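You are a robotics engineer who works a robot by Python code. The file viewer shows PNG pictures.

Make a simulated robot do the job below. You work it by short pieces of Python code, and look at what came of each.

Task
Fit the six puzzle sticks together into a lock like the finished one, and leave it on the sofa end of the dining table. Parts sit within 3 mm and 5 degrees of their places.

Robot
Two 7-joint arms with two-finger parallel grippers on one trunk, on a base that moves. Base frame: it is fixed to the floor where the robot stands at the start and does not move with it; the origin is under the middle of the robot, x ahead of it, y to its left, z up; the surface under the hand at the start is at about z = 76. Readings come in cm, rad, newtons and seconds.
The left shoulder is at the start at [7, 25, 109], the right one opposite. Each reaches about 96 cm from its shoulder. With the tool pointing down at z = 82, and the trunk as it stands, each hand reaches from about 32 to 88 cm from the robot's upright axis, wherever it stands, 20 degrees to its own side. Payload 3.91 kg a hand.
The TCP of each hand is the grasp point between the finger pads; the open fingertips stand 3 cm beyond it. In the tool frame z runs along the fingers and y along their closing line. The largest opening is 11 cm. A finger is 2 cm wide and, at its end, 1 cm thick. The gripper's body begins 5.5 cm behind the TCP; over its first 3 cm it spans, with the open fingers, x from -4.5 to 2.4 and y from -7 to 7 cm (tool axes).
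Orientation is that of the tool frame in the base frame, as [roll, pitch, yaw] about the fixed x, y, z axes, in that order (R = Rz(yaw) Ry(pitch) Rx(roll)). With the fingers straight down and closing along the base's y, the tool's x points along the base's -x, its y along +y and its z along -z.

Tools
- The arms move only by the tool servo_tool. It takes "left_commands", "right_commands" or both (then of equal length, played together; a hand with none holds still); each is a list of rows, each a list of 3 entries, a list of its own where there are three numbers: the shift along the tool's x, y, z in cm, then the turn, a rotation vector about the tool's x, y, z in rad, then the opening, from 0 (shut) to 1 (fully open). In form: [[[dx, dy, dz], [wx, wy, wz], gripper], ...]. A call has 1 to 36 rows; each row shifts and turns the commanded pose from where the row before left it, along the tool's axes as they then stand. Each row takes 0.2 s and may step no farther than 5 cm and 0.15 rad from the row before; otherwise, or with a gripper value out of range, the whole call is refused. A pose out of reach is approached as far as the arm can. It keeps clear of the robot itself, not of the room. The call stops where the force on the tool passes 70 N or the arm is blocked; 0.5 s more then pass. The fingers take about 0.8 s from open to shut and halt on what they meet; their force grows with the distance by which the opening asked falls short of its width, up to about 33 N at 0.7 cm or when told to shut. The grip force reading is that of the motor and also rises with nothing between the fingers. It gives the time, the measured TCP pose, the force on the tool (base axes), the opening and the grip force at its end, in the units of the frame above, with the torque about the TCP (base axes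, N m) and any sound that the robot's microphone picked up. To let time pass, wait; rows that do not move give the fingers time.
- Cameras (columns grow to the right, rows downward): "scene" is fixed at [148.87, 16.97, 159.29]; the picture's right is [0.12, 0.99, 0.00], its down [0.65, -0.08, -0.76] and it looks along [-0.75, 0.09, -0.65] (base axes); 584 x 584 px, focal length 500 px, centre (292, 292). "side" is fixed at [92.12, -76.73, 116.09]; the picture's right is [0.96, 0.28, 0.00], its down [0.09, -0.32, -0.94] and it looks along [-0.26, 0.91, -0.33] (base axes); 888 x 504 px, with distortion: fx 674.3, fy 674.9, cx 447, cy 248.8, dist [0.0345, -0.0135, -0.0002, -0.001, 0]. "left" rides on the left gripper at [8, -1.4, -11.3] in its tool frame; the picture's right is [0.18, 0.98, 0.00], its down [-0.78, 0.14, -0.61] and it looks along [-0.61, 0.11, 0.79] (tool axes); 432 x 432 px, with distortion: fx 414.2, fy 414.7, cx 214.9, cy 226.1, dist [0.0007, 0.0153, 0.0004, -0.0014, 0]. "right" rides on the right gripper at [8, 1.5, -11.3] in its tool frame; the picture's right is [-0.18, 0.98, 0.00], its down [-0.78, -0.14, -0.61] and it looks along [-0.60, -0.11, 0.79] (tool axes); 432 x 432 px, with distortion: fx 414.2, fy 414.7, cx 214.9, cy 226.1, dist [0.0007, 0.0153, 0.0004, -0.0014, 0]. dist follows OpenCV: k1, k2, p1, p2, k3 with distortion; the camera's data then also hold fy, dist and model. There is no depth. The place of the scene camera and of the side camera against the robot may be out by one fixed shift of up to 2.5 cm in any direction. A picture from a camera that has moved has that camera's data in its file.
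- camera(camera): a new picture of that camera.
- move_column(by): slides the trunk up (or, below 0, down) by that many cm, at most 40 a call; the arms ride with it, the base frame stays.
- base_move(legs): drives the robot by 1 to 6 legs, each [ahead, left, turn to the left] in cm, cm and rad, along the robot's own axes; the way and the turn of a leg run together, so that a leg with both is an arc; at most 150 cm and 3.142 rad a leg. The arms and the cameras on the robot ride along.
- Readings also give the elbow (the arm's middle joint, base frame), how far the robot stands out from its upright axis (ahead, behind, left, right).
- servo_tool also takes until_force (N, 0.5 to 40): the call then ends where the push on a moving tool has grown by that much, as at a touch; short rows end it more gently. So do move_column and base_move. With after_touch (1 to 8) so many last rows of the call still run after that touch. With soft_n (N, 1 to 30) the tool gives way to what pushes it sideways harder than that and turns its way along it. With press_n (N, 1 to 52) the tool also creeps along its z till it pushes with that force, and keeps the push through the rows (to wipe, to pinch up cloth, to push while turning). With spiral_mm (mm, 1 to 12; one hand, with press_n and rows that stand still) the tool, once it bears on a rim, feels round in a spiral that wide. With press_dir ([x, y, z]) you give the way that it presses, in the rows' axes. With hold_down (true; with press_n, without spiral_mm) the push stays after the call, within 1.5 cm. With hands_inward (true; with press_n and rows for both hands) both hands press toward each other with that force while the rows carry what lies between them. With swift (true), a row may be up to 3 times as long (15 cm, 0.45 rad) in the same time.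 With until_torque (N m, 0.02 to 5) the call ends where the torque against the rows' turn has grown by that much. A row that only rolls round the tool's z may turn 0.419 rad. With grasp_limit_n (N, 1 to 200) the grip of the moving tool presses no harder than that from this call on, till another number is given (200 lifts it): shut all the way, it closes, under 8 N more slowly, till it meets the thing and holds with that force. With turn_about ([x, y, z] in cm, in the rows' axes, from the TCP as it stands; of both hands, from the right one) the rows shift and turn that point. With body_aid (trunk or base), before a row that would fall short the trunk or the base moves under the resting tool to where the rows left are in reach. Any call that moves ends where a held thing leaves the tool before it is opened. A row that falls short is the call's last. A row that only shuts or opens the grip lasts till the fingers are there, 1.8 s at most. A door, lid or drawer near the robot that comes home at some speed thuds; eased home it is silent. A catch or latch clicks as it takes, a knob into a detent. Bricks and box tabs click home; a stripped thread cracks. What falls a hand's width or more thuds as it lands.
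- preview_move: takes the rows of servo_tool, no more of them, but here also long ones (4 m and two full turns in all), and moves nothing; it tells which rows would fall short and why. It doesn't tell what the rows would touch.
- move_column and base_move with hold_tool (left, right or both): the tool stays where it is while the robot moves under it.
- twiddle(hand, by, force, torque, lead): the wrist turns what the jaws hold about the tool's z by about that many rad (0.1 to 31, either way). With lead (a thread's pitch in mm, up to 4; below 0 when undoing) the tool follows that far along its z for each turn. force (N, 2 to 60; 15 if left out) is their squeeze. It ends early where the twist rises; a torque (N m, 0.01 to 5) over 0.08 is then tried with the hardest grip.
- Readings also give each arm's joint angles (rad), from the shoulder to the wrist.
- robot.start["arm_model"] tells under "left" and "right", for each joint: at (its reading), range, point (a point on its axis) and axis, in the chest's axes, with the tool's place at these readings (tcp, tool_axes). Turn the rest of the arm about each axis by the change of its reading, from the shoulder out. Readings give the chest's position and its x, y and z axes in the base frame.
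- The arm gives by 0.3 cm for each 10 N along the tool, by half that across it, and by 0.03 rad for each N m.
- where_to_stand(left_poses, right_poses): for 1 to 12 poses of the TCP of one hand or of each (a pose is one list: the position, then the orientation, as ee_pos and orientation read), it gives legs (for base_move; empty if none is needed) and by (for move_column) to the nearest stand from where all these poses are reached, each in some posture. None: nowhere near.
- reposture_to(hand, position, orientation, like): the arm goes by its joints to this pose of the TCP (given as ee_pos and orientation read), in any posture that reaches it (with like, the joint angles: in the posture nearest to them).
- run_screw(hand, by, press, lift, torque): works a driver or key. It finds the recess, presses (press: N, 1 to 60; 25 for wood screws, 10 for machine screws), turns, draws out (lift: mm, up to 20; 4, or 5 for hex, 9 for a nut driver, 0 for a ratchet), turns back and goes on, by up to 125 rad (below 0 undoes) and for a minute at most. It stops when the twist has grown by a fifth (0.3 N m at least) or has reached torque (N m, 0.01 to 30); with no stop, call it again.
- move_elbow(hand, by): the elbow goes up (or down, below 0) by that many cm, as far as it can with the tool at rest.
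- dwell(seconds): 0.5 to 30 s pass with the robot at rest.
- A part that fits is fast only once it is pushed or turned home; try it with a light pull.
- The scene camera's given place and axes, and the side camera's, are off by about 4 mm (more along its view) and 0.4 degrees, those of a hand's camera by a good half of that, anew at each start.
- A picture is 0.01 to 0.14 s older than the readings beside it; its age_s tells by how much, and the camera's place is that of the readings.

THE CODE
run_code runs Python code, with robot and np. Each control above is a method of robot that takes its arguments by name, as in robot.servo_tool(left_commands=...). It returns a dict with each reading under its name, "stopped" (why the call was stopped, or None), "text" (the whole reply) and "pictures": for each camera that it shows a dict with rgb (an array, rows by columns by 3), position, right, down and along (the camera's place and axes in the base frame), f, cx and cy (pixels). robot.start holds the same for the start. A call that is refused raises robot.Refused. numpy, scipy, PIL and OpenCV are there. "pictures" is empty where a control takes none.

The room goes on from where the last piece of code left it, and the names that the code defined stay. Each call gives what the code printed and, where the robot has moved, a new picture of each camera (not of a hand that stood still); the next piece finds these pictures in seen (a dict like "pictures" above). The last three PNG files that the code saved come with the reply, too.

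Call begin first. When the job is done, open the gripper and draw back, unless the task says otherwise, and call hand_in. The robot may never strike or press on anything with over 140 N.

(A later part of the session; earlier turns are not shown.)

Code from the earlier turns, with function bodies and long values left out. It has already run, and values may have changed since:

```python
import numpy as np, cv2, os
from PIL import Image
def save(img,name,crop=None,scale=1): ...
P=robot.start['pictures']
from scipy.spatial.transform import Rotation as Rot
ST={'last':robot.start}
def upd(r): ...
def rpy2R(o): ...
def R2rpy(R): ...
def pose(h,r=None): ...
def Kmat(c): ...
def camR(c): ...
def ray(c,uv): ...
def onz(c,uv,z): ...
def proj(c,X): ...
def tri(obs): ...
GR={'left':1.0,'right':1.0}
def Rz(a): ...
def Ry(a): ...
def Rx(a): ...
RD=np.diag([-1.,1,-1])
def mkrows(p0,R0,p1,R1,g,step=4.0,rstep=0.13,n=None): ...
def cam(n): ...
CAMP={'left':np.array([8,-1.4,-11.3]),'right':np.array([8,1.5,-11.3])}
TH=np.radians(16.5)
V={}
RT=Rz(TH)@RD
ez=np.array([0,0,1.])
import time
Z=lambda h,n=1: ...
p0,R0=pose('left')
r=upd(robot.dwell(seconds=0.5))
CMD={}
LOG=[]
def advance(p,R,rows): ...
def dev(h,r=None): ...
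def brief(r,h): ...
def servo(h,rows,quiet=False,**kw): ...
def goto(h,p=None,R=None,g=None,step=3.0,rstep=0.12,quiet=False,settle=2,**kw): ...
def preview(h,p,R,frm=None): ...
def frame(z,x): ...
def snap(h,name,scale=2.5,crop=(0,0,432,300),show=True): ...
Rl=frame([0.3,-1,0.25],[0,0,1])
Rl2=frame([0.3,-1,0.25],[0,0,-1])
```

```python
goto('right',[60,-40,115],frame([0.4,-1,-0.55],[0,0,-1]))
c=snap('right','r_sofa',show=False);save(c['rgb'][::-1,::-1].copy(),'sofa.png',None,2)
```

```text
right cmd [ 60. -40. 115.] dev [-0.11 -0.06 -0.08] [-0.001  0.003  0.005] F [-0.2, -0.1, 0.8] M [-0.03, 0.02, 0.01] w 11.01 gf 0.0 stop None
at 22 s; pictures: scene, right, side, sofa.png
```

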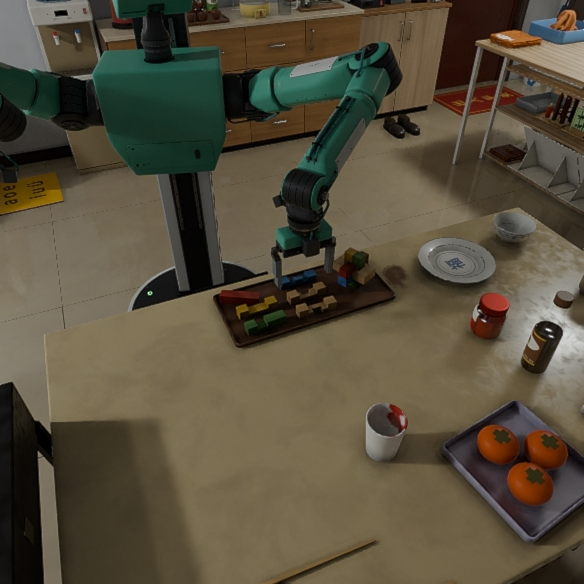

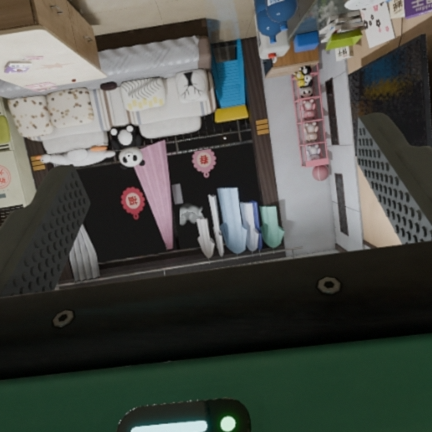

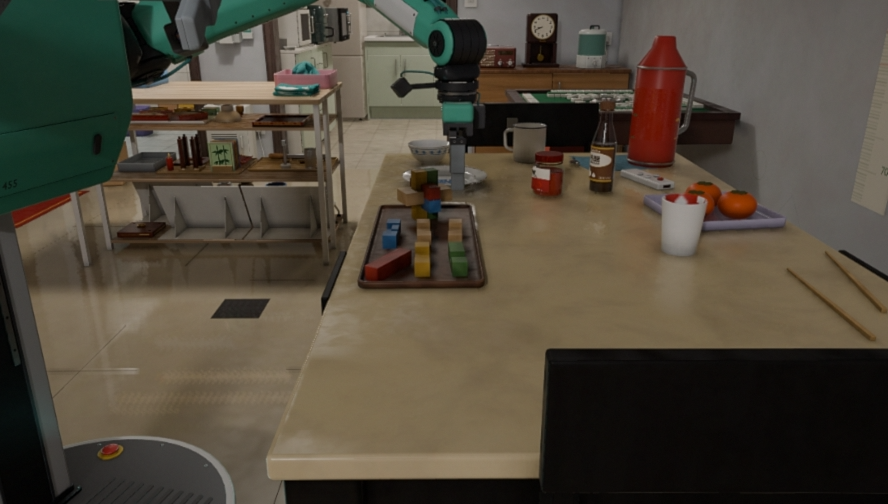

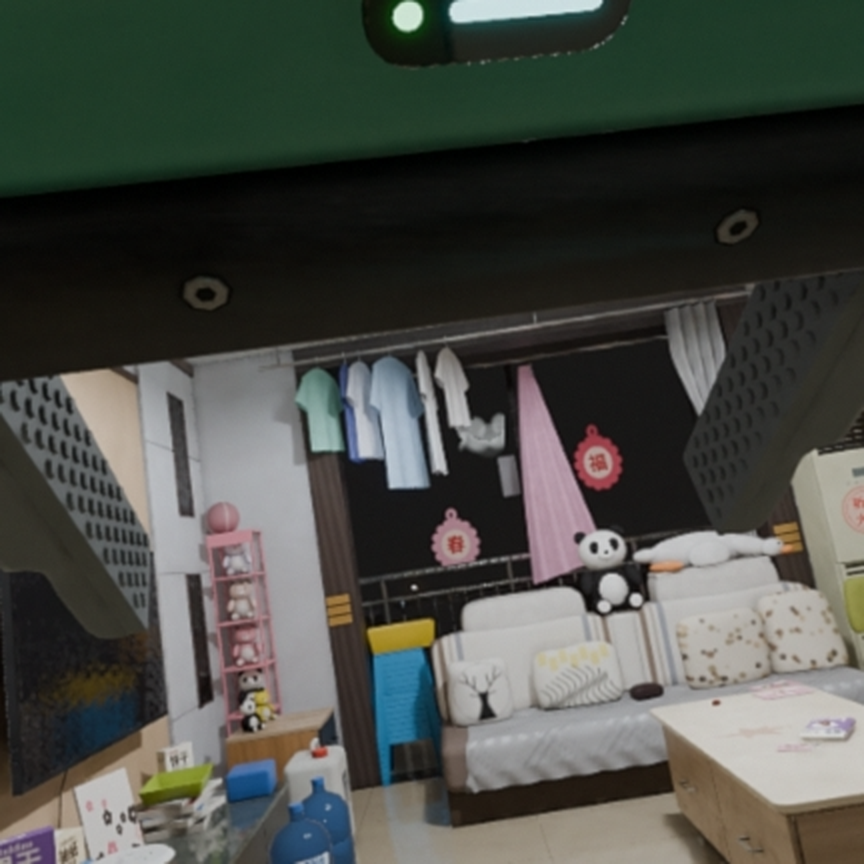

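```python
from scipy.optimize import least_squares
from scipy.ndimage import map_coordinates, gaussian_filter1d
def mkocc(n):
    o=np.ones((2,8,2),bool)
    if n=='blue': o[:,2,1]=0;o[:,5,1]=0;o[0,3:5,:]=0
    if n=='n1': o[:,2:6,1]=0;o[0,3:5,:]=0
    if n=='n2': o[:,2:6,1]=0;o[0,3:5,:]=0
    if n=='yellow': o[:,2:6,1]=0
    if n=='green': o[:,2:4,1]=0
    return o
NAMES=['blue','n1','n2','yellow','green','red']
OCC={n:mkocc(n) for n in NAMES}
OFF=np.array([1,4,1.])
def mkedges(o):
    pad=np.pad(o,1);E=[]
    for ax in range(3):
        b,c=[a for a in range(3) if a!=ax]
        for ib in range(o.shape[b]+1):
            for ic in range(o.shape[c]+1):
                for ia in range(o.shape[ax]):
                    q=np.zeros((2,2),bool)
                    for s in (0,1):
                        for t in (0,1):
                            idx=[0,0,0];idx[ax]=ia+1;idx[b]=ib+s;idx[c]=ic+t;q[s,t]=pad[tuple(idx)]
                    k=q.sum()
                    if k==1: s,t=np.argwhere(q)[0];nb,nc=1-2*s,1-2*t
                    elif k==3: s,t=np.argwhere(~q)[0];nb,nc=2*s-1,2*t-1
                    else: continue
                    p=np.zeros(3);p[ax]=ia+.5;p[b]=ib;p[c]=ic;p-=OFF
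                    n=np.zeros(3);n[b]=nb;n[c]=nc
                    d=np.zeros(3);d[ax]=1
                    # offset basis: outer side, end, notch wall, notch floor
                    B=np.zeros((4,3))
                    for a in (b,c):
                        ty=(1 if abs(p[a])==4 else 2) if a==1 else (0 if abs(p[a])==1 else 3)
                        B[ty,a]=-n[a]
                    for f in (-0.2,0.2): E.append((p+f*d,d,n,B,k))
    return dict(p=np.array([e[0] for e in E]),d=np.array([e[1] for e in E]),n=np.array([e[2] for e in E]),B=np.array([e[3] for e in E]),k=np.array([e[4] for e in E]))
EDG={n:mkedges(OCC[n]) for n in NAMES}
DIM=np.array([1.2,0,0,0,0.])
def epts(n,dim=None):
    dim=DIM if dim is None else dim;E=EDG[n]
    return E['p']*dim[0]+np.einsum('t,ntk->nk',dim[1:],E['B'])
def hit(n,T,o,X,u,eps=0.12):
    p,R=T;ol=R.T@(o-p)/u;Xl=(X-p)@R/u
    lo=np.argwhere(OCC[n])-OFF;D=Xl-ol;D[np.abs(D)<1e-9]=1e-9
    t1=(lo[None]-ol)/D[:,None];t2=(lo[None]+1-ol)/D[:,None]
    tn=np.minimum(t1,t2).max(2);tf=np.maximum(t1,t2).min(2)
    Ln=np.linalg.norm(D,axis=1)[:,None]
    return ((tn<tf)&(tn<1-eps/Ln)&(tf>0)).any(1)
def fproj(c,X,T=None):
    o,Rc=T if T is not None else (np.array(c['position']),camR(c))
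    Xc=(X-o)@Rc;x=Xc[:,0]/Xc[:,2];y=Xc[:,1]/Xc[:,2]
    k1,k2,p1,p2,k3=c.get('dist',np.zeros(5));r2=x*x+y*y;f=1+k1*r2+k2*r2*r2
    return np.c_[c['f']*(x*f+2*p1*x*y+p2*(r2+2*x*x))+c['cx'],c.get('fy',c['f'])*(y*f+p1*(r2+2*y*y)+2*p2*x*y)+c['cy']]
def camT(c): return (np.array(c['position'],float),camR(c))
def visible(n,objs,o,kind=None):
    kind=kind or {};k=lambda m:m.split('_')[0]
    p,R=objs[n];X=(EDG[k(n)]['p']*DIM[0])@R.T+p
    v=np.ones(len(X),bool)
    for m,T in objs.items(): v&=~hit(k(m),T,o,X,DIM[0])
    return v
def overlay(c,objs,name,T=None,scale=2.5,crop=(0,0,432,300),pts=None,gain=1.0):
    T=T or camT(c)
    im=Image.fromarray(np.clip(c['rgb']*gain,0,255).astype(np.uint8)).crop(crop);im=np.array(im.resize((int(im.width*scale),int(im.height*scale)),Image.BICUBIC))
    f=lambda uv:tuple(np.round(((uv-np.array(crop[:2])+.5)*scale-.5)*16).astype(int).tolist())
    for n,(p,R) in objs.items():
        k=n.split('_')[0];v=visible(n,objs,T[0]);X=epts(k)[v];d=EDG[k]['d'][v]*0.17
        if not v.any(): continue
        a=fproj(c,(X-d)@R.T+p,T);b=fproj(c,(X+d)@R.T+p,T)
        for s,t in zip(a,b):
            if np.abs(s).max()<3000 and np.abs(t).max()<3000: cv2.line(im,f(s),f(t),(255,255,255),1,cv2.LINE_AA,4)
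    if pts is not None:
        for q in pts: cv2.circle(im,f(q),24,(255,0,255),-1,cv2.LINE_AA,4)
    Image.fromarray(im).save(name)
def init2(c,uvA,uvB,z,flip=False):
    A=onz(c,np.array(uvA)/2.5,z);B=onz(c,np.array(uvB)/2.5,z)
    d=B-A;yaw=np.arctan2(d[1],d[0])-np.pi/2
    print(np.linalg.norm(d),np.degrees(yaw))
    R=Rz(yaw);p=(A+B)/2-R[:,0]*1.2-ez*1.2
    return p,(R@Rz(np.pi) if flip else R)
print(tri([(V['l2'],np.array([310,570])/2.5),(V['l4'],np.array([284,236])/2.5)]),tri([(V['l2'],np.array([663,626])/2.5),(V['l4'],np.array([746,330])/2.5)]))
print(tri([(V['l2'],np.array([330,133])/2.5),(V['l3'],np.array([923,257])/2.5)]))
zt=79
OB={'blue':init2(V['l2'],(330,133),(791,233),zt),'n1':init2(V['l2'],(321,395),(724,446),zt),'n2':init2(V['l2'],(310,570),(663,626),zt,True),
'yellow':init2(V['l3'],(295,404),(698,459),zt),'green':init2(V['l3'],(289,595),(646,626),zt),'red':init2(V['l3'],(178,18),(558,322),zt)}
overlay(V['l2'],OB,'a.png');overlay(V['l3'],OB,'b.png')
```

```text
(array([64.443, 29.558, 79.1  ]), [np.float64(0.5425150677662209), np.float64(0.7247261453462802)]) (array([62.013, 38.856, 79.018]), [np.float64(0.23095816579964656), np.float64(0.3023912649054167)])
(array([53.877, 26.276, 79.023]), [np.float64(0.581461719991815), np.float64(0.5443561447018858)])
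9.629970709881487 14.84636725063191
9.625098848611477 18.61636226583224
9.645759232033244 15.126837205266956
9.568073651477329 17.6607160399037
9.5758522544596 19.905849530269005
9.200030282841793 -13.447537570184574
at 22 s; pictures: a.png, b.png
```

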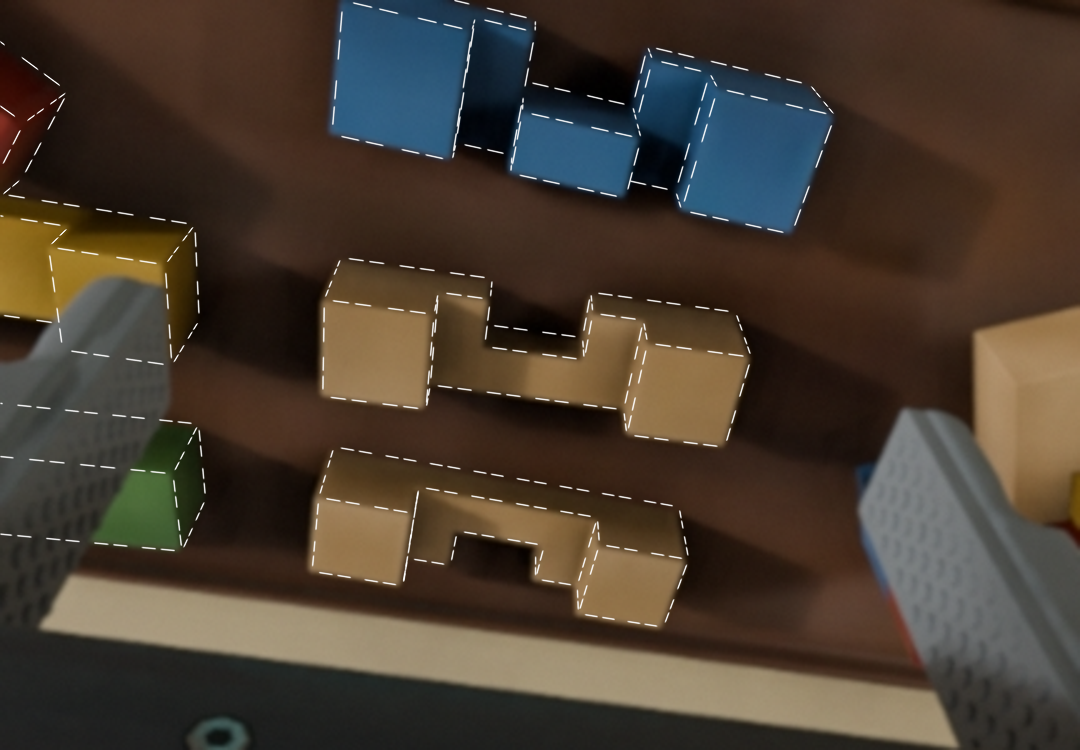

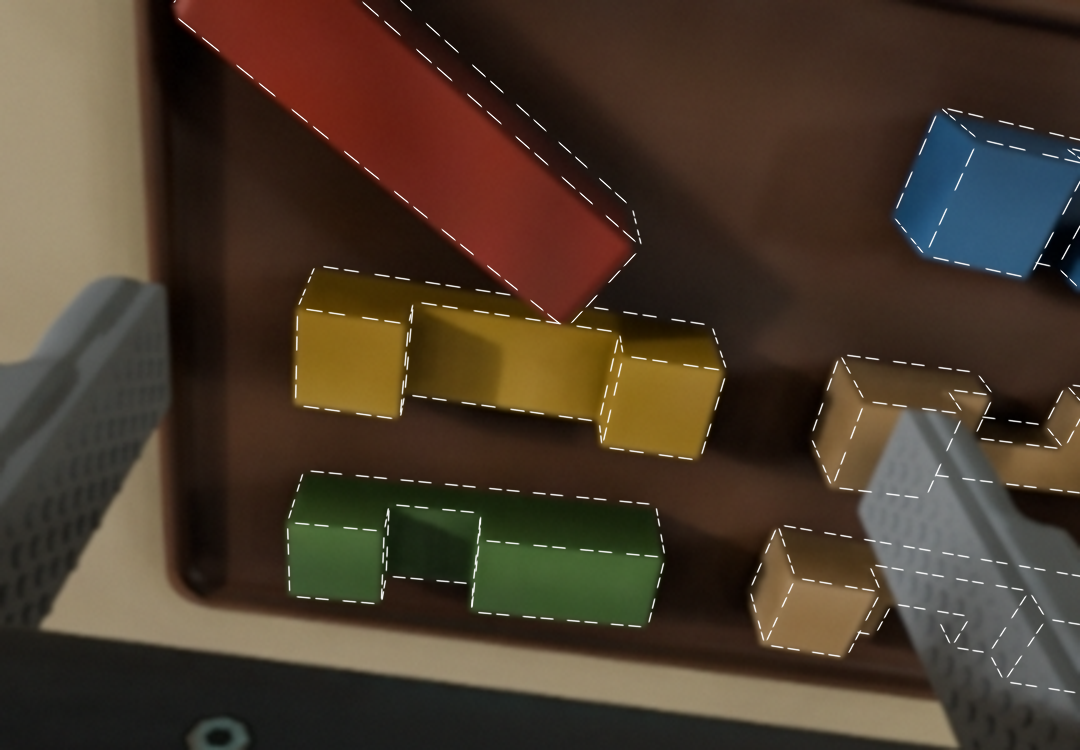

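```python
def lookpose(h,target,R,dist,uv=(215,110)):
    c=dict(P[h]);vb=ray(c,uv);vt=pose(h,robot.start)[1].T@vb
    return np.array(target)-R@(CAMP[h]+vt*dist)
LV=[((58,27,78),0,0,27),((58,24,78),60,0,27),((58,24,78),90,-15,26),((58,24,78),-45,0,27),((58,27,78),0,20,26),((58,27,78),0,-30,26),((57,18,78),20,0,22)]
for i,(t,yw,tl,d) in enumerate(LV):
    R=Rz(TH+np.radians(yw))@Ry(np.radians(tl))@RD
    p=lookpose('left',t,R,d)
    pv=preview('left',p,R)
    print(i,p,pv)
    if 'every row' in pv and p[2]>86.5:
        goto('left',p,R);snap('left','lc%d'%i,show=False)
def sheet(names,fn,ncol=3,crop=(0,0,432,290)):
    ims=[np.array(Image.fromarray(V[n]['rgb']).crop(crop)) for n in names]
    while len(ims)%ncol: ims.append(ims[0]*0)
    Image.fromarray(np.vstack([np.hstack(ims[i:i+ncol]) for i in range(0,len(ims),ncol)])).save(fn)
sheet([k for k in V if k.startswith('lc')],'a.png')
```

```text
0 [56.09  26.047 91.676] every row is in reach
left cmd [56.09 26.05 91.68] dev [ 0.21 -0.13  0.16] [ 0.001 -0.002  0.003] F [-0.5, 0.5, 0.4] M [-0.01, -0.04, 0.0] w 11.02 gf 0.1 stop None
1 [57.871 21.869 91.676] every row is in reach
left cmd [57.87 21.87 91.68] dev [-0.02 -0.15  0.2 ] [-0.003 -0.005  0.004] F [0.1, -0.2, 0.2] M [-0.02, 0.02, -0.02] w 11.02 gf 0.1 stop None
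2 [59.705 19.322 89.87 ] left hand would fall short: row 4, 5 (row 4: joint 1, 2 at its end (1 is at the shoulder); short by 0.7 cm and 0.087 rad; another posture of the arm reaches the last pose; with body_aid the robot looks for a place from which the rows are in reach)
3 [55.975 24.676 91.676] every row is in reach
left cmd [55.98 24.68 91.68] dev [0.05 0.01 0.06] [-0.004 -0.004  0.006] F [0.1, 0.2, -0.3] M [0.01, -0.01, 0.0] w 11.02 gf 0.1 stop None
4 [60.712 27.484 90.573] every row is in reach
left cmd [60.71 27.48 90.57] dev [-0.02 -0.04 -0.07] [-0.001 -0.001  0.006] F [-0.1, 0.5, 0.0] M [0.0, -0.03, 0.03] w 11.02 gf 0.0 stop None
5 [50.539 24.471 88.179] every row is in reach
left cmd [50.54 24.47 88.18] dev [-0.07 -0.05 -0.07] [ 0.    -0.006  0.006] F [0.0, 0.4, -0.2] M [-0.01, -0.01, -0.01] w 11.02 gf 0.2 stop None
6 [56.84  17.827 87.051] every row is in reach
left cmd [56.84 17.83 87.05] dev [-0.06 -0.19  0.24] [-0.002  0.001  0.003] F [-0.2, 0.8, -0.2] M [-0.02, 0.03, 0.0] w 11.02 gf 0.0 stop None
at 35 s; pictures: scene, left, side, a.png
```

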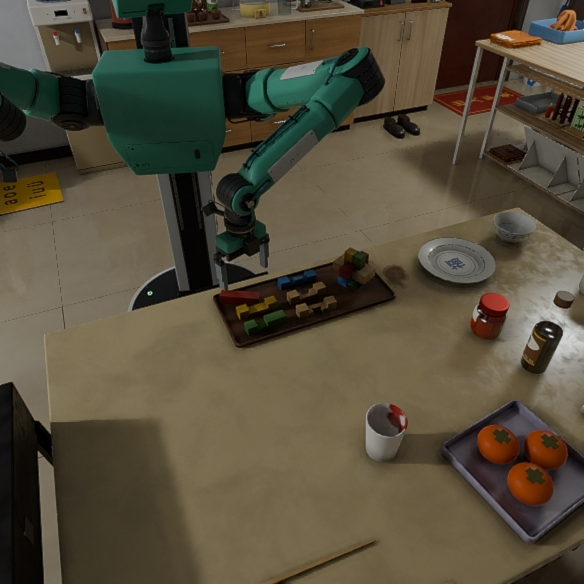

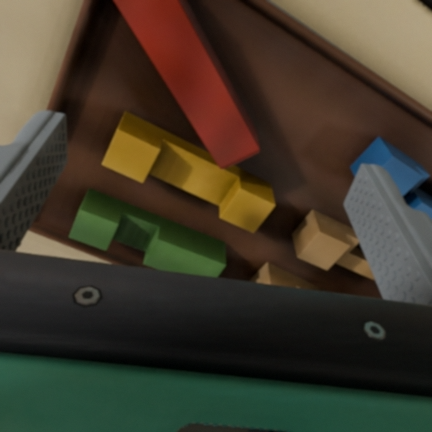

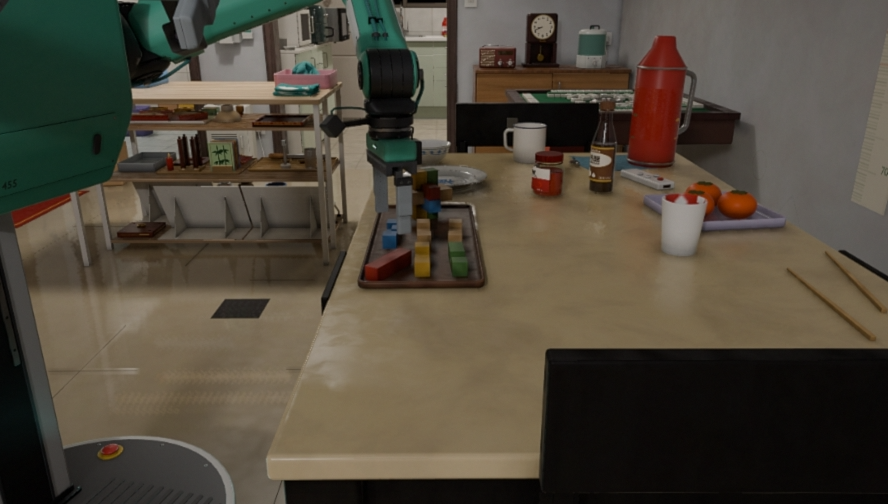

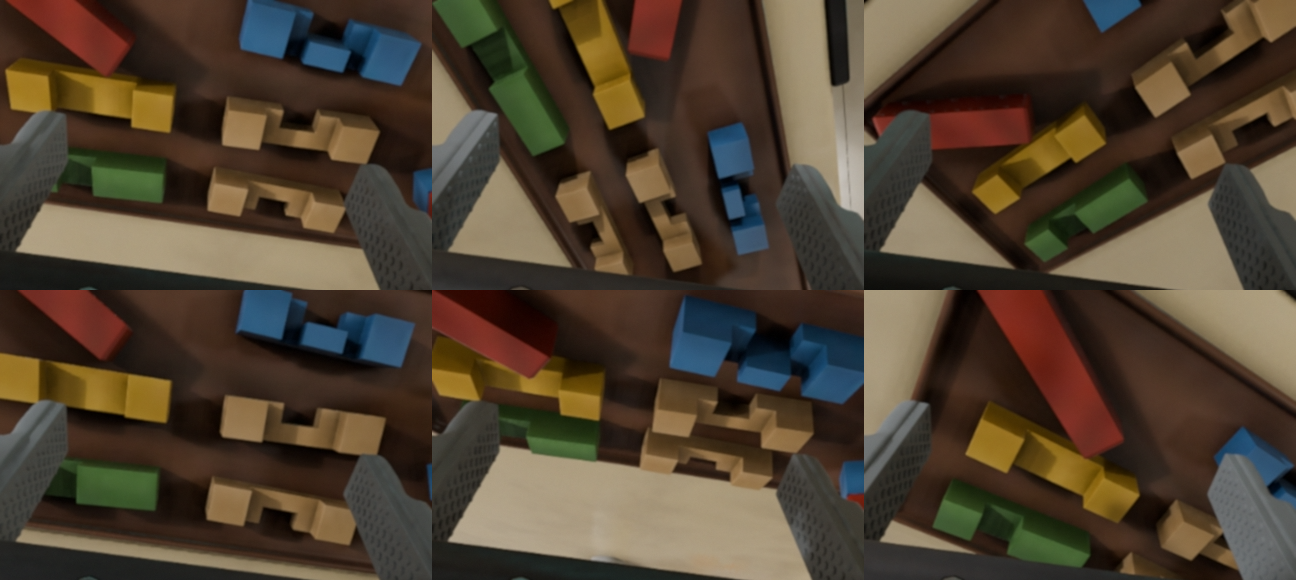

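```python
goto('left',[52,30,100],RT)
goto('left',[45,50,105],RT)
print(preview('right',[57,-5,105],RT))
goto('right',[57,-5,105],RT)
RV=[((58,22,78),0,0,27),((58,22,78),50,0,27),((58,22,78),90,0,26),((58,22,78),90,-25,26),((58,22,78),45,20,26),((58,22,78),-30,0,26),((57,17,78),10,-10,23)]
for i,(t,yw,tl,d) in enumerate(RV):
    R=Rz(TH+np.radians(yw))@Ry(np.radians(tl))@RD
    p=lookpose('right',t,R,d)
    pv=preview('right',p,R)
    print(i,p,pv)
    if 'every row' in pv and p[2]>86.5:
        goto('right',p,R);snap('right','rc%d'%i,show=False)
sheet([k for k in V if k.startswith('rc')],'a.png')
```

```text
left cmd [ 52.  30. 100.] dev [-0.08 -0.17 -0.1 ] [-0.003 -0.001  0.007] F [0.2, 0.3, -0.1] M [0.02, 0.0, -0.01] w 11.02 gf 0.1 stop None
left cmd [ 45.  50. 105.] dev [-0.2  -0.07 -0.04] [-0.002 -0.     0.01 ] F [-1.1, 0.4, -0.7] M [0.01, -0.02, 0.01] w 11.02 gf 0.0 stop None
every row is in reach
right cmd [ 57.  -5. 105.] dev [ 0.02 -0.   -0.12] [-0.001 -0.003  0.005] F [-0.2, -1.3, 0.1] M [-0.01, 0.04, -0.01] w 11.01 gf 0.0 stop None
0 [55.911 21.738 91.681] every row is in reach
right cmd [55.91 21.74 91.68] dev [0.1  0.08 0.12] [-0.001 -0.003  0.005] F [0.5, -0.4, 0.0] M [-0.01, -0.01, 0.02] w 11.01 gf 0.1 stop None
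1 [56.858 20.231 91.681] every row is in reach
right cmd [56.86 20.23 91.68] dev [-0.09 -0.18  0.1 ] [0.004 0.002 0.003] F [-0.7, -0.4, 0.0] M [-0.01, -0.02, 0.0] w 11.01 gf 0.0 stop None
2 [58.222 20.288 90.756] right hand would fall short: row 1, 2, 3, 4, 5, 6 (row 1: joint 7 at its end (1 is at the shoulder); short by 0.2 cm and 0.087 rad; another posture of the arm reaches the last pose; with body_aid the robot looks for a place from which the rows are in reach)
3 [59.707 15.272 88.84 ] right hand would fall short: row 1, 2, 3, 4, 5, 6, 7 (row 1: joint 7 at its end (1 is at the shoulder); short by 0.5 cm and 0.07 rad; another posture of the arm reaches the last pose; with body_aid the robot looks for a place from which the rows are in reach)
4 [59.077 24.557 90.569] right hand would fall short: row 1, 2, 3 (row 1: joint 7 at its end (1 is at the shoulder); short by 0.5 cm and 0.035 rad; no clear posture reaches the last pose from here; it does with the base 7.1 cm ahead and 7.1 to the left; it does with the tool turned by [0.454, -0.244, 0.0] rad about the base axes; with body_aid the robot looks for a place from which the rows are in reach)
5 [56.407 22.664 90.756] every row is in reach
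right cmd [56.41 22.66 90.76] dev [-0.16 -0.06  0.06] [ 0.001  0.001 -0.003] F [0.0, -0.6, 0.5] M [0.03, 0.0, -0.01] w 11.01 gf 0.0 stop None
6 [54.903 16.032 87.727] every row is in reach
right cmd [54.9  16.03 87.73] dev [-0.14  0.05  0.08] [-0.001 -0.001 -0.001] F [0.2, -0.2, 0.2] M [0.01, 0.02, 0.0] w 11.01 gf 0.1 stop None
at 54 s; pictures: scene, right, left, side, a.png
```

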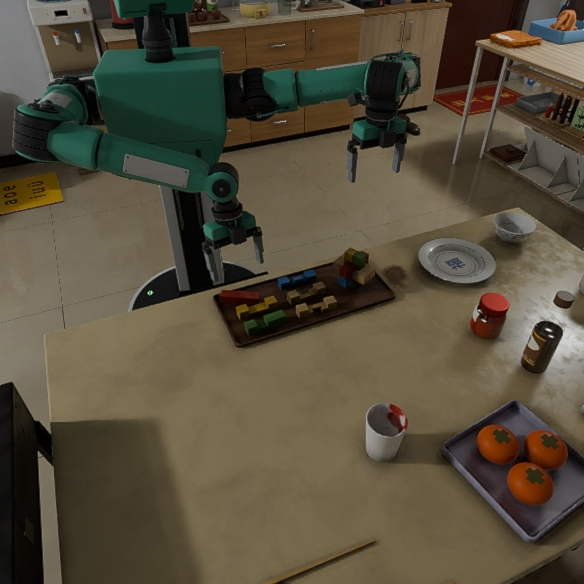

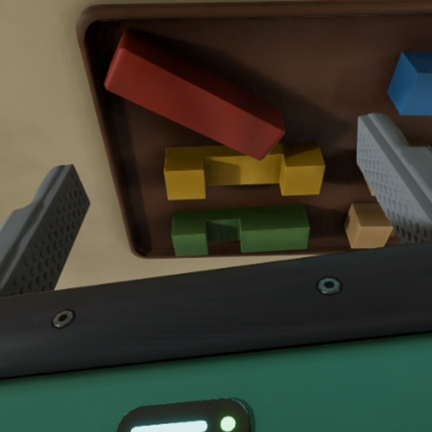

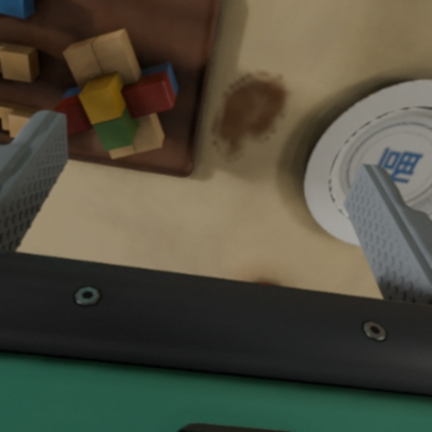

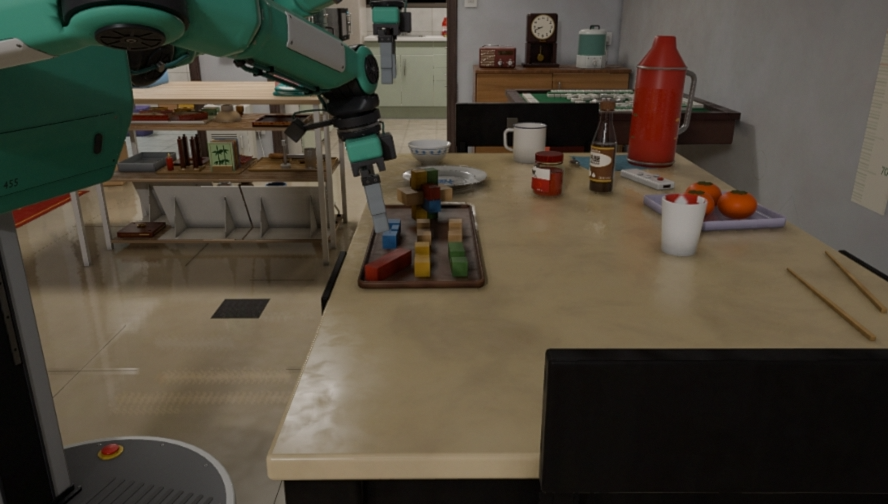

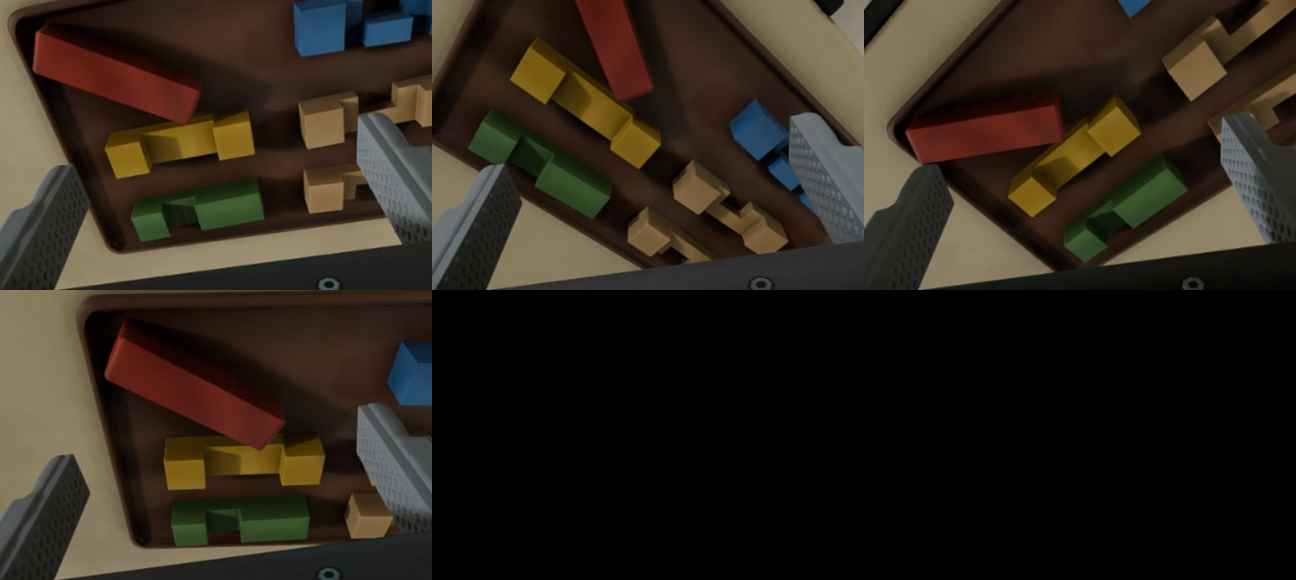

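```python
def inv(T): return (-T[1].T@T[0],T[1].T)
def mul(A,B): return (A[0]+A[1]@B[0],A[1]@B[1])
def pert(T,v): return (T[0]+v[:3],Rot.from_rotvec(v[3:6]).as_matrix()@T[1])
HE={}
for h in ('left','right'):
    Ts=[mul(inv(c['meas']),camT(c)) for k,c in V.items() if c.get('hand')==h]
    print(h,np.array([t[0] for t in Ts]))
    HE[h]=(np.mean([t[0] for t in Ts],0),Rot.from_matrix([t[1] for t in Ts]).mean().as_matrix())
HE0=dict(HE)
def handboxes(w,m=0.15):
    B=[]
    for s in (1,-1):
        for (hx,t,z0,z1) in ((1.0,1.0,-5.5,3.0),(1.15,1.7,-5.5,0.8),(1.4,2.4,-5.5,-2)):
            y=sorted([s*(w/2-m),s*(w/2+t+m)]);B.append(([-hx-m,y[0],z0],[hx+m,y[1],z1+m]))
    B.append(([-4.5,-7.2,-12],[2.5+m,7.2,-5.3]))
    return np.array([b[0] for b in B]),np.array([b[1] for b in B])
def hithand(Th,w,o,X,m=0.15):
    lo,hi=handboxes(w,m);ol=Th[1].T@(o-Th[0]);D=(X-Th[0])@Th[1]-ol;D[np.abs(D)<1e-9]=1e-9
    t1=(lo[None]-ol)/D[:,None];t2=(hi[None]-ol)/D[:,None]
    tn=np.minimum(t1,t2).max(2);tf=np.maximum(t1,t2).min(2)
    return ((tn<tf)&(tn<1)&(tf>0)).any(1)
def measure(c,T,objs,hands,rng=4,only=None,thr=2.5):
    if 'lin' not in c: c['lin']=c['rgb'].astype(np.float32)
    img=c['lin'];H,W=img.shape[:2];out=[]
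    ts=np.arange(-rng-2,rng+2.01,0.25);ss=np.linspace(-1,1,5)
    for n,(p,R) in objs.items():
        if only and n not in only: continue
        k=n.split('_')[0];E=EDG[k];X=epts(k)@R.T+p
        v=visible(n,objs,T[0])
        for Th,w in hands: v&=~hithand(Th,w,T[0],X)
        v&=((X-T[0])@T[1][:,2]>2)
        if not v.any(): continue
        idx=np.where(v)[0];uv=fproj(c,X[idx],T);d=fproj(c,X[idx]+0.18*E['d'][idx]@R.T,T)-uv
        for i,q,dd in zip(idx,uv,d):
            L=np.linalg.norm(dd)
            if L<0.8 or not(5<q[0]<W-5 and 5<q[1]<H-5): continue
            nn=np.array([-dd[1],dd[0]])/L
            G=q[None,None]+ts[:,None,None]*nn+ss[None,:,None]*dd
            pr=np.stack([map_coordinates(img[...,ch],[G[...,1],G[...,0]],order=1,mode='nearest').mean(1) for ch in range(3)],1)
            g=np.linalg.norm(gaussian_filter1d(pr,2.5,axis=0,order=1,mode='nearest'),axis=1)*4
            pk=[j for j in range(8,len(ts)-8) if g[j]>=g[j-1] and g[j]>g[j+1] and g[j]>thr]
            if not pk: continue
            j=max(pk,key=lambda j:g[j]**0.5*np.exp(-(ts[j]/(rng*0.8))**2))
            t=ts[j]+0.25*0.5*(g[j-1]-g[j+1])/(g[j-1]-2*g[j]+g[j+1])
            out.append((n,i,q+t*nn,nn,min(1,g[j]/10)))
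    M={}
    for n in set(o[0] for o in out):
        s=[o for o in out if o[0]==n];M[n]=tuple(np.array([o[a] for o in s]) for a in (1,2,3,4))
    return M
def eres(c,T,objs,M,dim=None):
    r=[]
    for n in sorted(M):
        i,q,nn,w=M[n];p,R=objs[n]
        r.append(((fproj(c,epts(n.split('_')[0],dim)[i]@R.T+p,T)-q)*nn).sum(1)*w)
    return np.concatenate(r) if r else np.zeros(0)
def rob(r,s=0.4): return np.sign(r)*s*np.sqrt(np.log1p((r/s)**2))
def gn(f,x,it=3,eps=1e-5):
    for _ in range(it):
        r=f(x);J=np.stack([(f(x+eps*e)-r)/eps for e in np.eye(len(x))],1)
        x=x-np.linalg.lstsq(J,r,rcond=None)[0]
    return x,J
for k in ('l1','l2','l3','l4'):
    V[k]['hand']='left';V[k]['meas']=mul(camT(V[k]),inv(HE0['left']))
VN=[k for k in V if k[:2] in('lc','rc')]+['l1','l2','l3','l4']
def base_pose(c):
    if 'cmd' in c: return ((c['cmd'][0]+c['meas'][0])/2,c['meas'][1])
    return c['meas']
OB0=dict(OB);nv=len(VN)
def unpack(x):
    dim=np.r_[1.2,x[:4]];he={'left':pert(HE0['left'],x[4:10]),'right':pert(HE0['right'],x[10:16])}
    ob={n:pert(OB0[n],x[16+6*i:22+6*i]) for i,n in enumerate(NAMES)}
    hp={k:pert(base_pose(V[k]),x[52+6*i:58+6*i]) for i,k in enumerate(VN)}
    return dim,he,ob,hp
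x=np.zeros(52+6*nv)
sig=np.r_[[1]*4,[.25]*3,[.005]*3,[.25]*3,[.005]*3,[10]*36,([.09]*3+[.003]*3)*nv]
t0=time.time()
for rng in (8,6,4,3,2,2):
    DIM,HE,OB,HP=unpack(x)
    MS={k:measure(V[k],mul(HP[k],HE[V[k]['hand']]),OB,[(HP[k],11)],rng) for k in VN}
    def raw(x):
        dim,he,ob,hp=unpack(x)
        return np.concatenate([eres(V[k],mul(hp[k],he[V[k]['hand']]),ob,MS[k],dim) for k in VN])
    for _ in range(2):
        wt=1/np.sqrt(1+(raw(x)/(rng*0.25))**2)
        x,J=gn(lambda x:np.r_[raw(x)*wt/0.7,x/sig],x,1)
    r=raw(x);print(rng,len(r),np.median(np.abs(r)),x[:4],time.time()-t0)
DIM,HE,OB,HP=unpack(x)
print('HE',x[4:10],x[10:16])
for n in NAMES: print(n,OB[n][0],np.degrees(R2rpy(OB[n][1])))
for i,k in enumerate(VN): print(k,x[52+6*i:58+6*i], (HP[k][0]-V[k]['cmd'][0]) if 'cmd' in V[k] else '',HP[k][0]-V[k]['meas'][0])
for k,fn in (('l2','a.png'),('rc6','b.png')): overlay(V[k],OB,fn,mul(HP[k],HE[V[k]['hand']]),pts=np.vstack([m[1] for m in MS[k].values()]))
```

```text
left [[  8.304  -1.449 -11.267]
 [  7.949  -1.476 -11.136]
 [  7.946  -1.49  -11.308]
 [  8.06   -1.618 -11.392]
 [  8.169  -1.574 -11.352]
 [  7.986  -1.598 -11.193]]
right [[  8.059   1.463 -11.361]
 [  8.059   1.616 -11.247]
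 [  7.829   1.506 -11.318]
 [  8.138   1.601 -11.391]
 [  8.034   1.491 -11.324]]
8 4859 0.28163746787722443 [ 0.019 -0.013  0.005  0.016] 8.881743431091309
6 4747 0.19662052489865642 [ 0.022 -0.008  0.005  0.024] 17.656057357788086
4 4721 0.16609267370429887 [ 0.021 -0.003  0.006  0.024] 25.276167631149292
3 4685 0.15865773666635083 [0.021 0.001 0.007 0.023] 33.12507343292236
2 4581 0.1505758923414026 [0.021 0.001 0.008 0.023] 40.72760248184204
2 4587 0.1510399217944438 [0.021 0.001 0.008 0.024] 49.448015213012695
HE [-0.274  0.058  0.14   0.001 -0.002  0.001] [-0.    -0.098 -0.318 -0.002  0.004  0.   ]
blue [51.79  30.755 77.727] [ 0.159 -0.291 14.84 ]
n1 [57.14  32.361 77.735] [ 0.185 -0.942 18.823]
n2 [62.492 33.976 77.748] [  -0.278    1.149 -165.136]
yellow [60.9   19.937 77.68 ] [ 0.002 -0.732 17.736]
green [66.257 21.548 77.696] [-0.007 -0.996 19.698]
red [56.795 16.022 77.638] [  0.298  -0.279 -13.802]
lc0 [-0.08  -0.064  0.062 -0.001  0.     0.   ] [ 0.025 -0.127  0.144] [-0.185 -0.    -0.019]
lc1 [ 0.01   0.004  0.031 -0.    -0.     0.001] [-0.001 -0.071  0.133] [ 0.02   0.078 -0.07 ]
lc3 [ 0.042 -0.021  0.02  -0.001 -0.    -0.002] [ 0.069 -0.014  0.052] [ 0.014 -0.028 -0.012]
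lc4 [-0.017 -0.005 -0.007  0.001  0.001  0.001] [-0.028 -0.027 -0.044] [-0.007  0.017  0.03 ]
lc5 [-0.025 -0.062 -0.036  0.003 -0.    -0.   ] [-0.059 -0.088 -0.07 ] [ 0.01  -0.037 -0.001]
lc6 [ 0.08  -0.008 -0.045 -0.002 -0.001 -0.001] [ 0.05  -0.102  0.074] [ 0.11   0.085 -0.165]
rc0 [ 0.038 -0.032 -0.015  0.     0.001 -0.001] [0.088 0.009 0.044] [-0.011 -0.073 -0.075]
rc1 [-0.025  0.023 -0.008  0.     0.001  0.002] [-0.069 -0.067  0.042] [ 0.019  0.114 -0.057]
rc5 [-0.024 -0.036  0.072  0.001  0.    -0.001] [-0.103 -0.068  0.104] [ 0.054 -0.004  0.04 ]
rc6 [-0.036  0.024 -0.012 -0.001  0.     0.   ] [-0.108  0.048  0.03 ] [ 0.035 -0.    -0.053]
l1 [-0.016  0.077 -0.036  0.001 -0.    -0.   ]  [-0.016  0.077 -0.036]
l2 [ 0.033  0.066 -0.042  0.001  0.001  0.   ]  [ 0.033  0.066 -0.042]
l3 [-0.046  0.073  0.021 -0.001  0.    -0.   ]  [-0.046  0.073  0.021]
l4 [ 0.068 -0.037 -0.006  0.001 -0.002  0.002]  [ 0.068 -0.037 -0.006]
at 54 s; pictures: a.png, b.png
```

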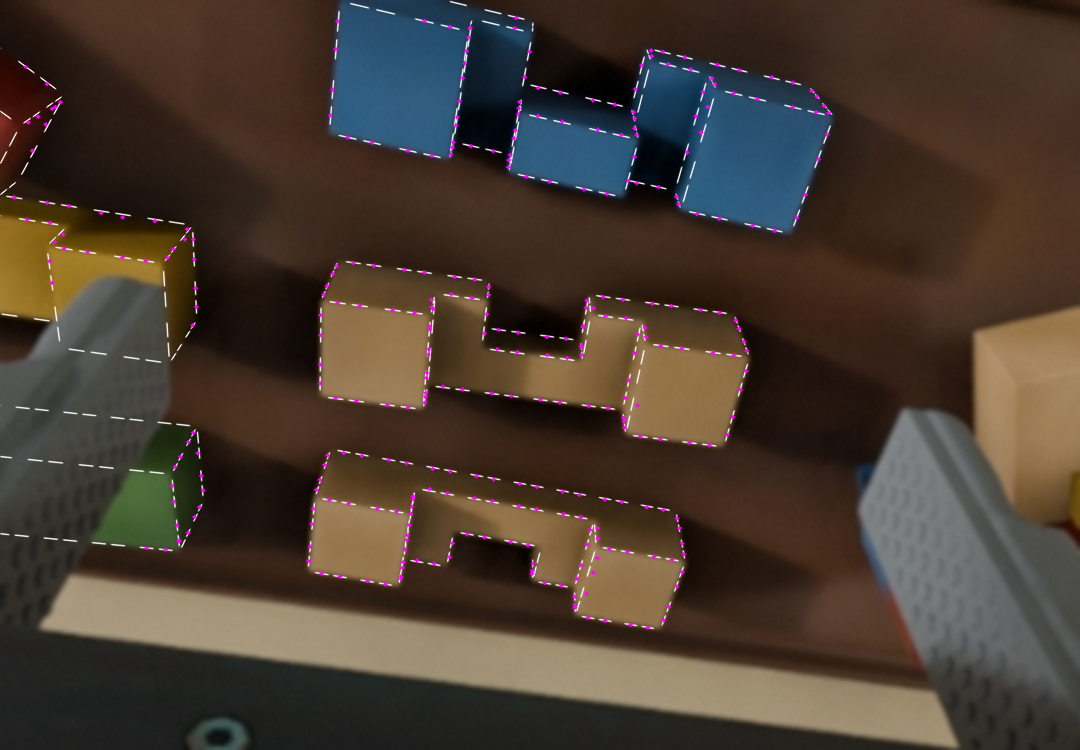

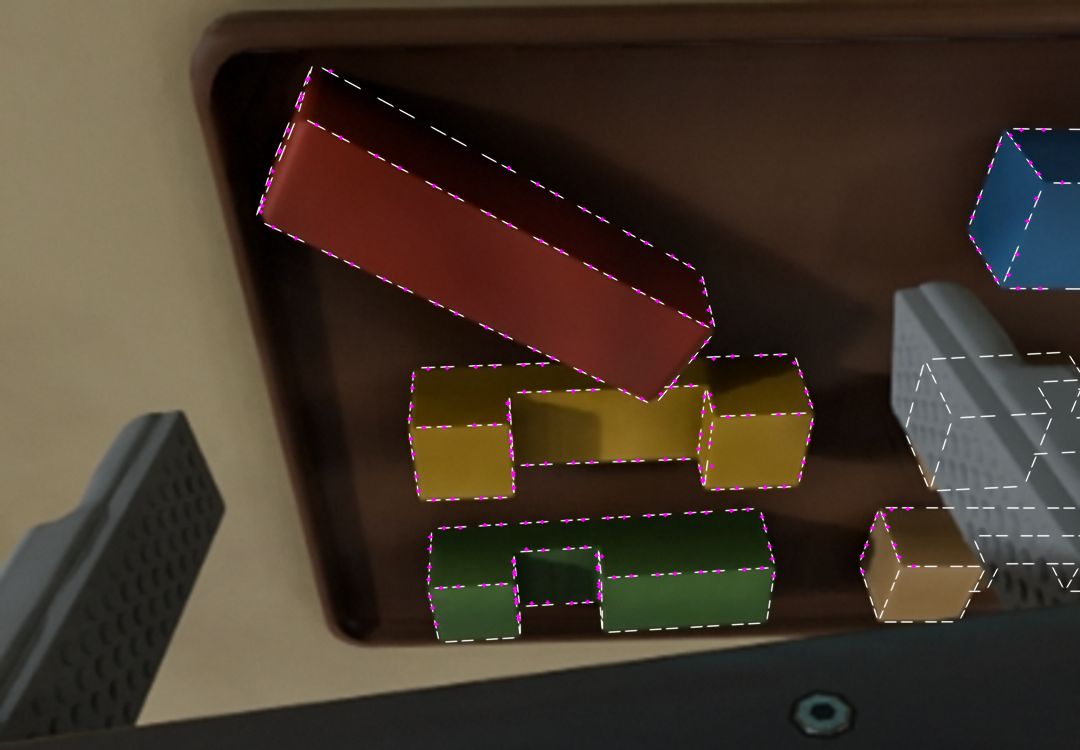

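```python
U=1.2
def cols(x,y,z): return np.array([x,y,z],float).T
X_,Y_,Z_=np.eye(3)
ASM={'yellow':(np.array([-U,0,0]),cols(Y_,Z_,X_)),'green':(np.array([U,0,0]),cols(Y_,-Z_,-X_)),'blue':(np.array([0,0,-U]),cols(-X_,-Y_,Z_)),
'n1':(np.array([0,U,0]),cols(-Z_,X_,-Y_)),'n2':(np.array([0,-U,0]),cols(-Z_,-X_,Y_)),'red':(np.array([0,0,U]),np.eye(3))}
cells=[]
for n,(p,R) in ASM.items():
    assert np.linalg.det(R)>0.99,n
    cells+=[tuple(np.round(((v+.5-OFF)@R.T+p/U)*2).astype(int)) for v in np.argwhere(OCC[n])]
print('voxels',len(cells),'distinct',len(set(cells)))
def hp(c): return c['cmd']
def snap(h,name,scale=2.5,crop=(0,0,432,300),show=False):
    c=dict(cam(h));c['hand']=h;c['cmd']=CMD[h];c['meas']=pose(h);c['w']=ST['last'][h+'_grip_width']
    o='left' if h=='right' else 'right';c['other']=(CMD[o],ST['last'][o+'_grip_width'])
    V[name]=c
    if show: save(c['rgb'],name+'.png',crop,scale)
    return c
def cT(c): return mul(c['cmd'],HE[c['hand']])
def track(views,objs,groups,rngs=(8,5,3,2,2),vs=None,verbose=True,thr=2.5):
    """groups: list of (names, sigma6). vs: per-view pose sigma6 for views after the first"""
    if isinstance(views,dict): views=[views]
    ng=len(groups);nv=len(views)-1 if vs is not None else 0
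    cen=[np.mean([objs[n][0] for n in g],0) for g,_ in groups]
    sig=np.concatenate([np.array(s,float) for _,s in groups]+[np.array(vs,float)]*nv)
    only=set(sum([list(g) for g,_ in groups],[]))
    def un(x):
        ob=dict(objs)
        for i,(g,_) in enumerate(groups):
            Q=Rot.from_rotvec(x[6*i+3:6*i+6]).as_matrix()
            for n in g: ob[n]=(cen[i]+x[6*i:6*i+3]+Q@(ob[n][0]-cen[i]),Q@ob[n][1])
        Ts=[cT(c) if (k==0 or not nv) else pert(cT(c),x[6*(ng+k-1):6*(ng+k)]) for k,c in enumerate(views)]
        return ob,Ts
    x=np.zeros(len(sig))
    for rng in rngs:
        ob,Ts=un(x)
        Ms=[measure(c,T,ob,[(c['cmd'],c['w']),c['other']],rng,only,thr) for c,T in zip(views,Ts)]
        def raw(x):
            ob,Ts=un(x);return np.concatenate([eres(c,T,ob,M) for c,T,M in zip(views,Ts,Ms)])
        for _ in range(3):
            wt=1/np.sqrt(1+(raw(x)/(rng*0.25))**2)
            x,J=gn(lambda x:np.r_[raw(x)*wt/0.6,x/sig],x,1)
    ob,Ts=un(x);r=raw(x);sd=np.sqrt(np.diag(np.linalg.inv(J.T@J)))
    for c,T,M in zip(views,Ts,Ms): c['T']=T;c['M']=M;c['ob']=ob
    if verbose:
        print('fit n',{n:sum(len(M[n][0]) for M in Ms if n in M) for n in only},'med %.2f'%np.median(np.abs(r)))
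        for i,(g,_) in enumerate(groups): print('  ',g,'d',x[6*i:6*i+3],np.degrees(x[6*i+3:6*i+6]).round(2),'sd',sd[6*i:6*i+3],np.degrees(sd[6*i+3:6*i+6]).round(2))
    return ob
def show(c,fn,gain=1.3,**kw): overlay(c,c['ob'],fn,c['T'],pts=np.vstack([m[1] for m in c['M'].values()]) if c['M'] else None,gain=gain,**kw)
FREE=[.5,.5,.5,.05,.05,.05];FLAT=[.5,.5,.3,.004,.004,.1]
goto('right',[56,10,100],RT);goto('right',[50,-35,105],Rz(np.radians(-45))@RD)
goto('left',[56,30,100],RT);goto('left',[56,27,91],RT)
res=[]
for i,d in enumerate([(0,0,0),(.05,0,0),(.05,0,0),(-.05,0,0),(-.05,0,0),(0,.05,0),(0,.05,0),(0,-.05,0),(0,-.05,0),(0,0,.05),(0,0,-.05),(0,0,-3),(0,0,3),(3,0,0),(-3,0,0),(0,-3,0),(0,3,0)]):
    goto('left',CMD['left'][0]+d,quiet=True,settle=3);c=snap('left','t')
    ob=track(c,OB,[(NAMES,FREE)],verbose=False)
    e=np.mean([ob[n][0]-OB[n][0] for n in NAMES],0);w=Rot.from_matrix(ob['n1'][1]@OB['n1'][1].T).as_rotvec()
    print(d,e,np.degrees(w).round(2))
```

```text
voxels 152 distinct 152
right cmd [ 56.  10. 100.] dev [-0.06 -0.04 -0.16] [-0.     0.002  0.001] F [0.0, 0.6, 0.3] M [-0.02, 0.03, -0.01] w 11.01 gf 0.0 stop None
right cmd [ 50. -35. 105.] dev [ 0.   -0.11 -0.04] [-0.001 -0.003  0.005] F [0.8, 0.2, -0.5] M [0.0, 0.0, 0.0] w 11.01 gf 0.0 stop None
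left cmd [ 56.  30. 100.] dev [-0.18  0.06  0.04] [-0.002 -0.     0.01 ] F [-0.1, -0.7, 0.4] M [0.0, 0.02, -0.01] w 11.02 gf 0.1 stop None
left cmd [56. 27. 91.] dev [-0.24 -0.09  0.07] [-0.002 -0.     0.01 ] F [0.6, -0.5, 0.1] M [-0.03, 0.04, -0.04] w 11.02 gf 0.1 stop None
(0, 0, 0) [ 0.167  0.006 -0.047] [ 0.18  0.11 -0.46]
(0.05, 0, 0) [ 0.123  0.039 -0.07 ] [ 0.16  0.1  -0.47]
(0.05, 0, 0) [0.078 0.071 0.016] [ 0.16  0.1  -0.46]
(-0.05, 0, 0) [ 0.018  0.013 -0.021] [ 0.16  0.11 -0.48]
(-0.05, 0, 0) [-0.03   0.017 -0.023] [ 0.17  0.1  -0.47]
(0, 0.05, 0) [ 0.067  0.07  -0.04 ] [ 0.17  0.12 -0.47]
(0, 0.05, 0) [ 0.056  0.037 -0.062] [ 0.16  0.13 -0.48]
(0, -0.05, 0) [ 0.067  0.022 -0.001] [ 0.17  0.1  -0.47]
(0, -0.05, 0) [ 0.059 -0.027 -0.009] [ 0.17  0.13 -0.46]
(0, 0, 0.05) [-0.037  0.007  0.028] [ 0.16  0.11 -0.47]
(0, 0, -0.05) [ 0.063  0.011 -0.045] [ 0.17  0.12 -0.48]
(0, 0, -3) [ 0.024  0.068 -0.049] [ 0.14  0.09 -0.47]
(0, 0, 3) [-0.019  0.079  0.017] [ 0.14  0.09 -0.47]
(3, 0, 0) [0.081 0.037 0.032] [ 0.06  0.08 -0.5 ]
(-3, 0, 0) [0.05  0.093 0.042] [ 0.14  0.11 -0.47]
(0, -3, 0) [-0.087  0.105  0.03 ] [ 0.16  0.06 -0.46]
(0, 3, 0) [-0.047  0.095 -0.053] [ 0.13  0.11 -0.47]
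at 81 s; pictures: scene, right, left, side
```

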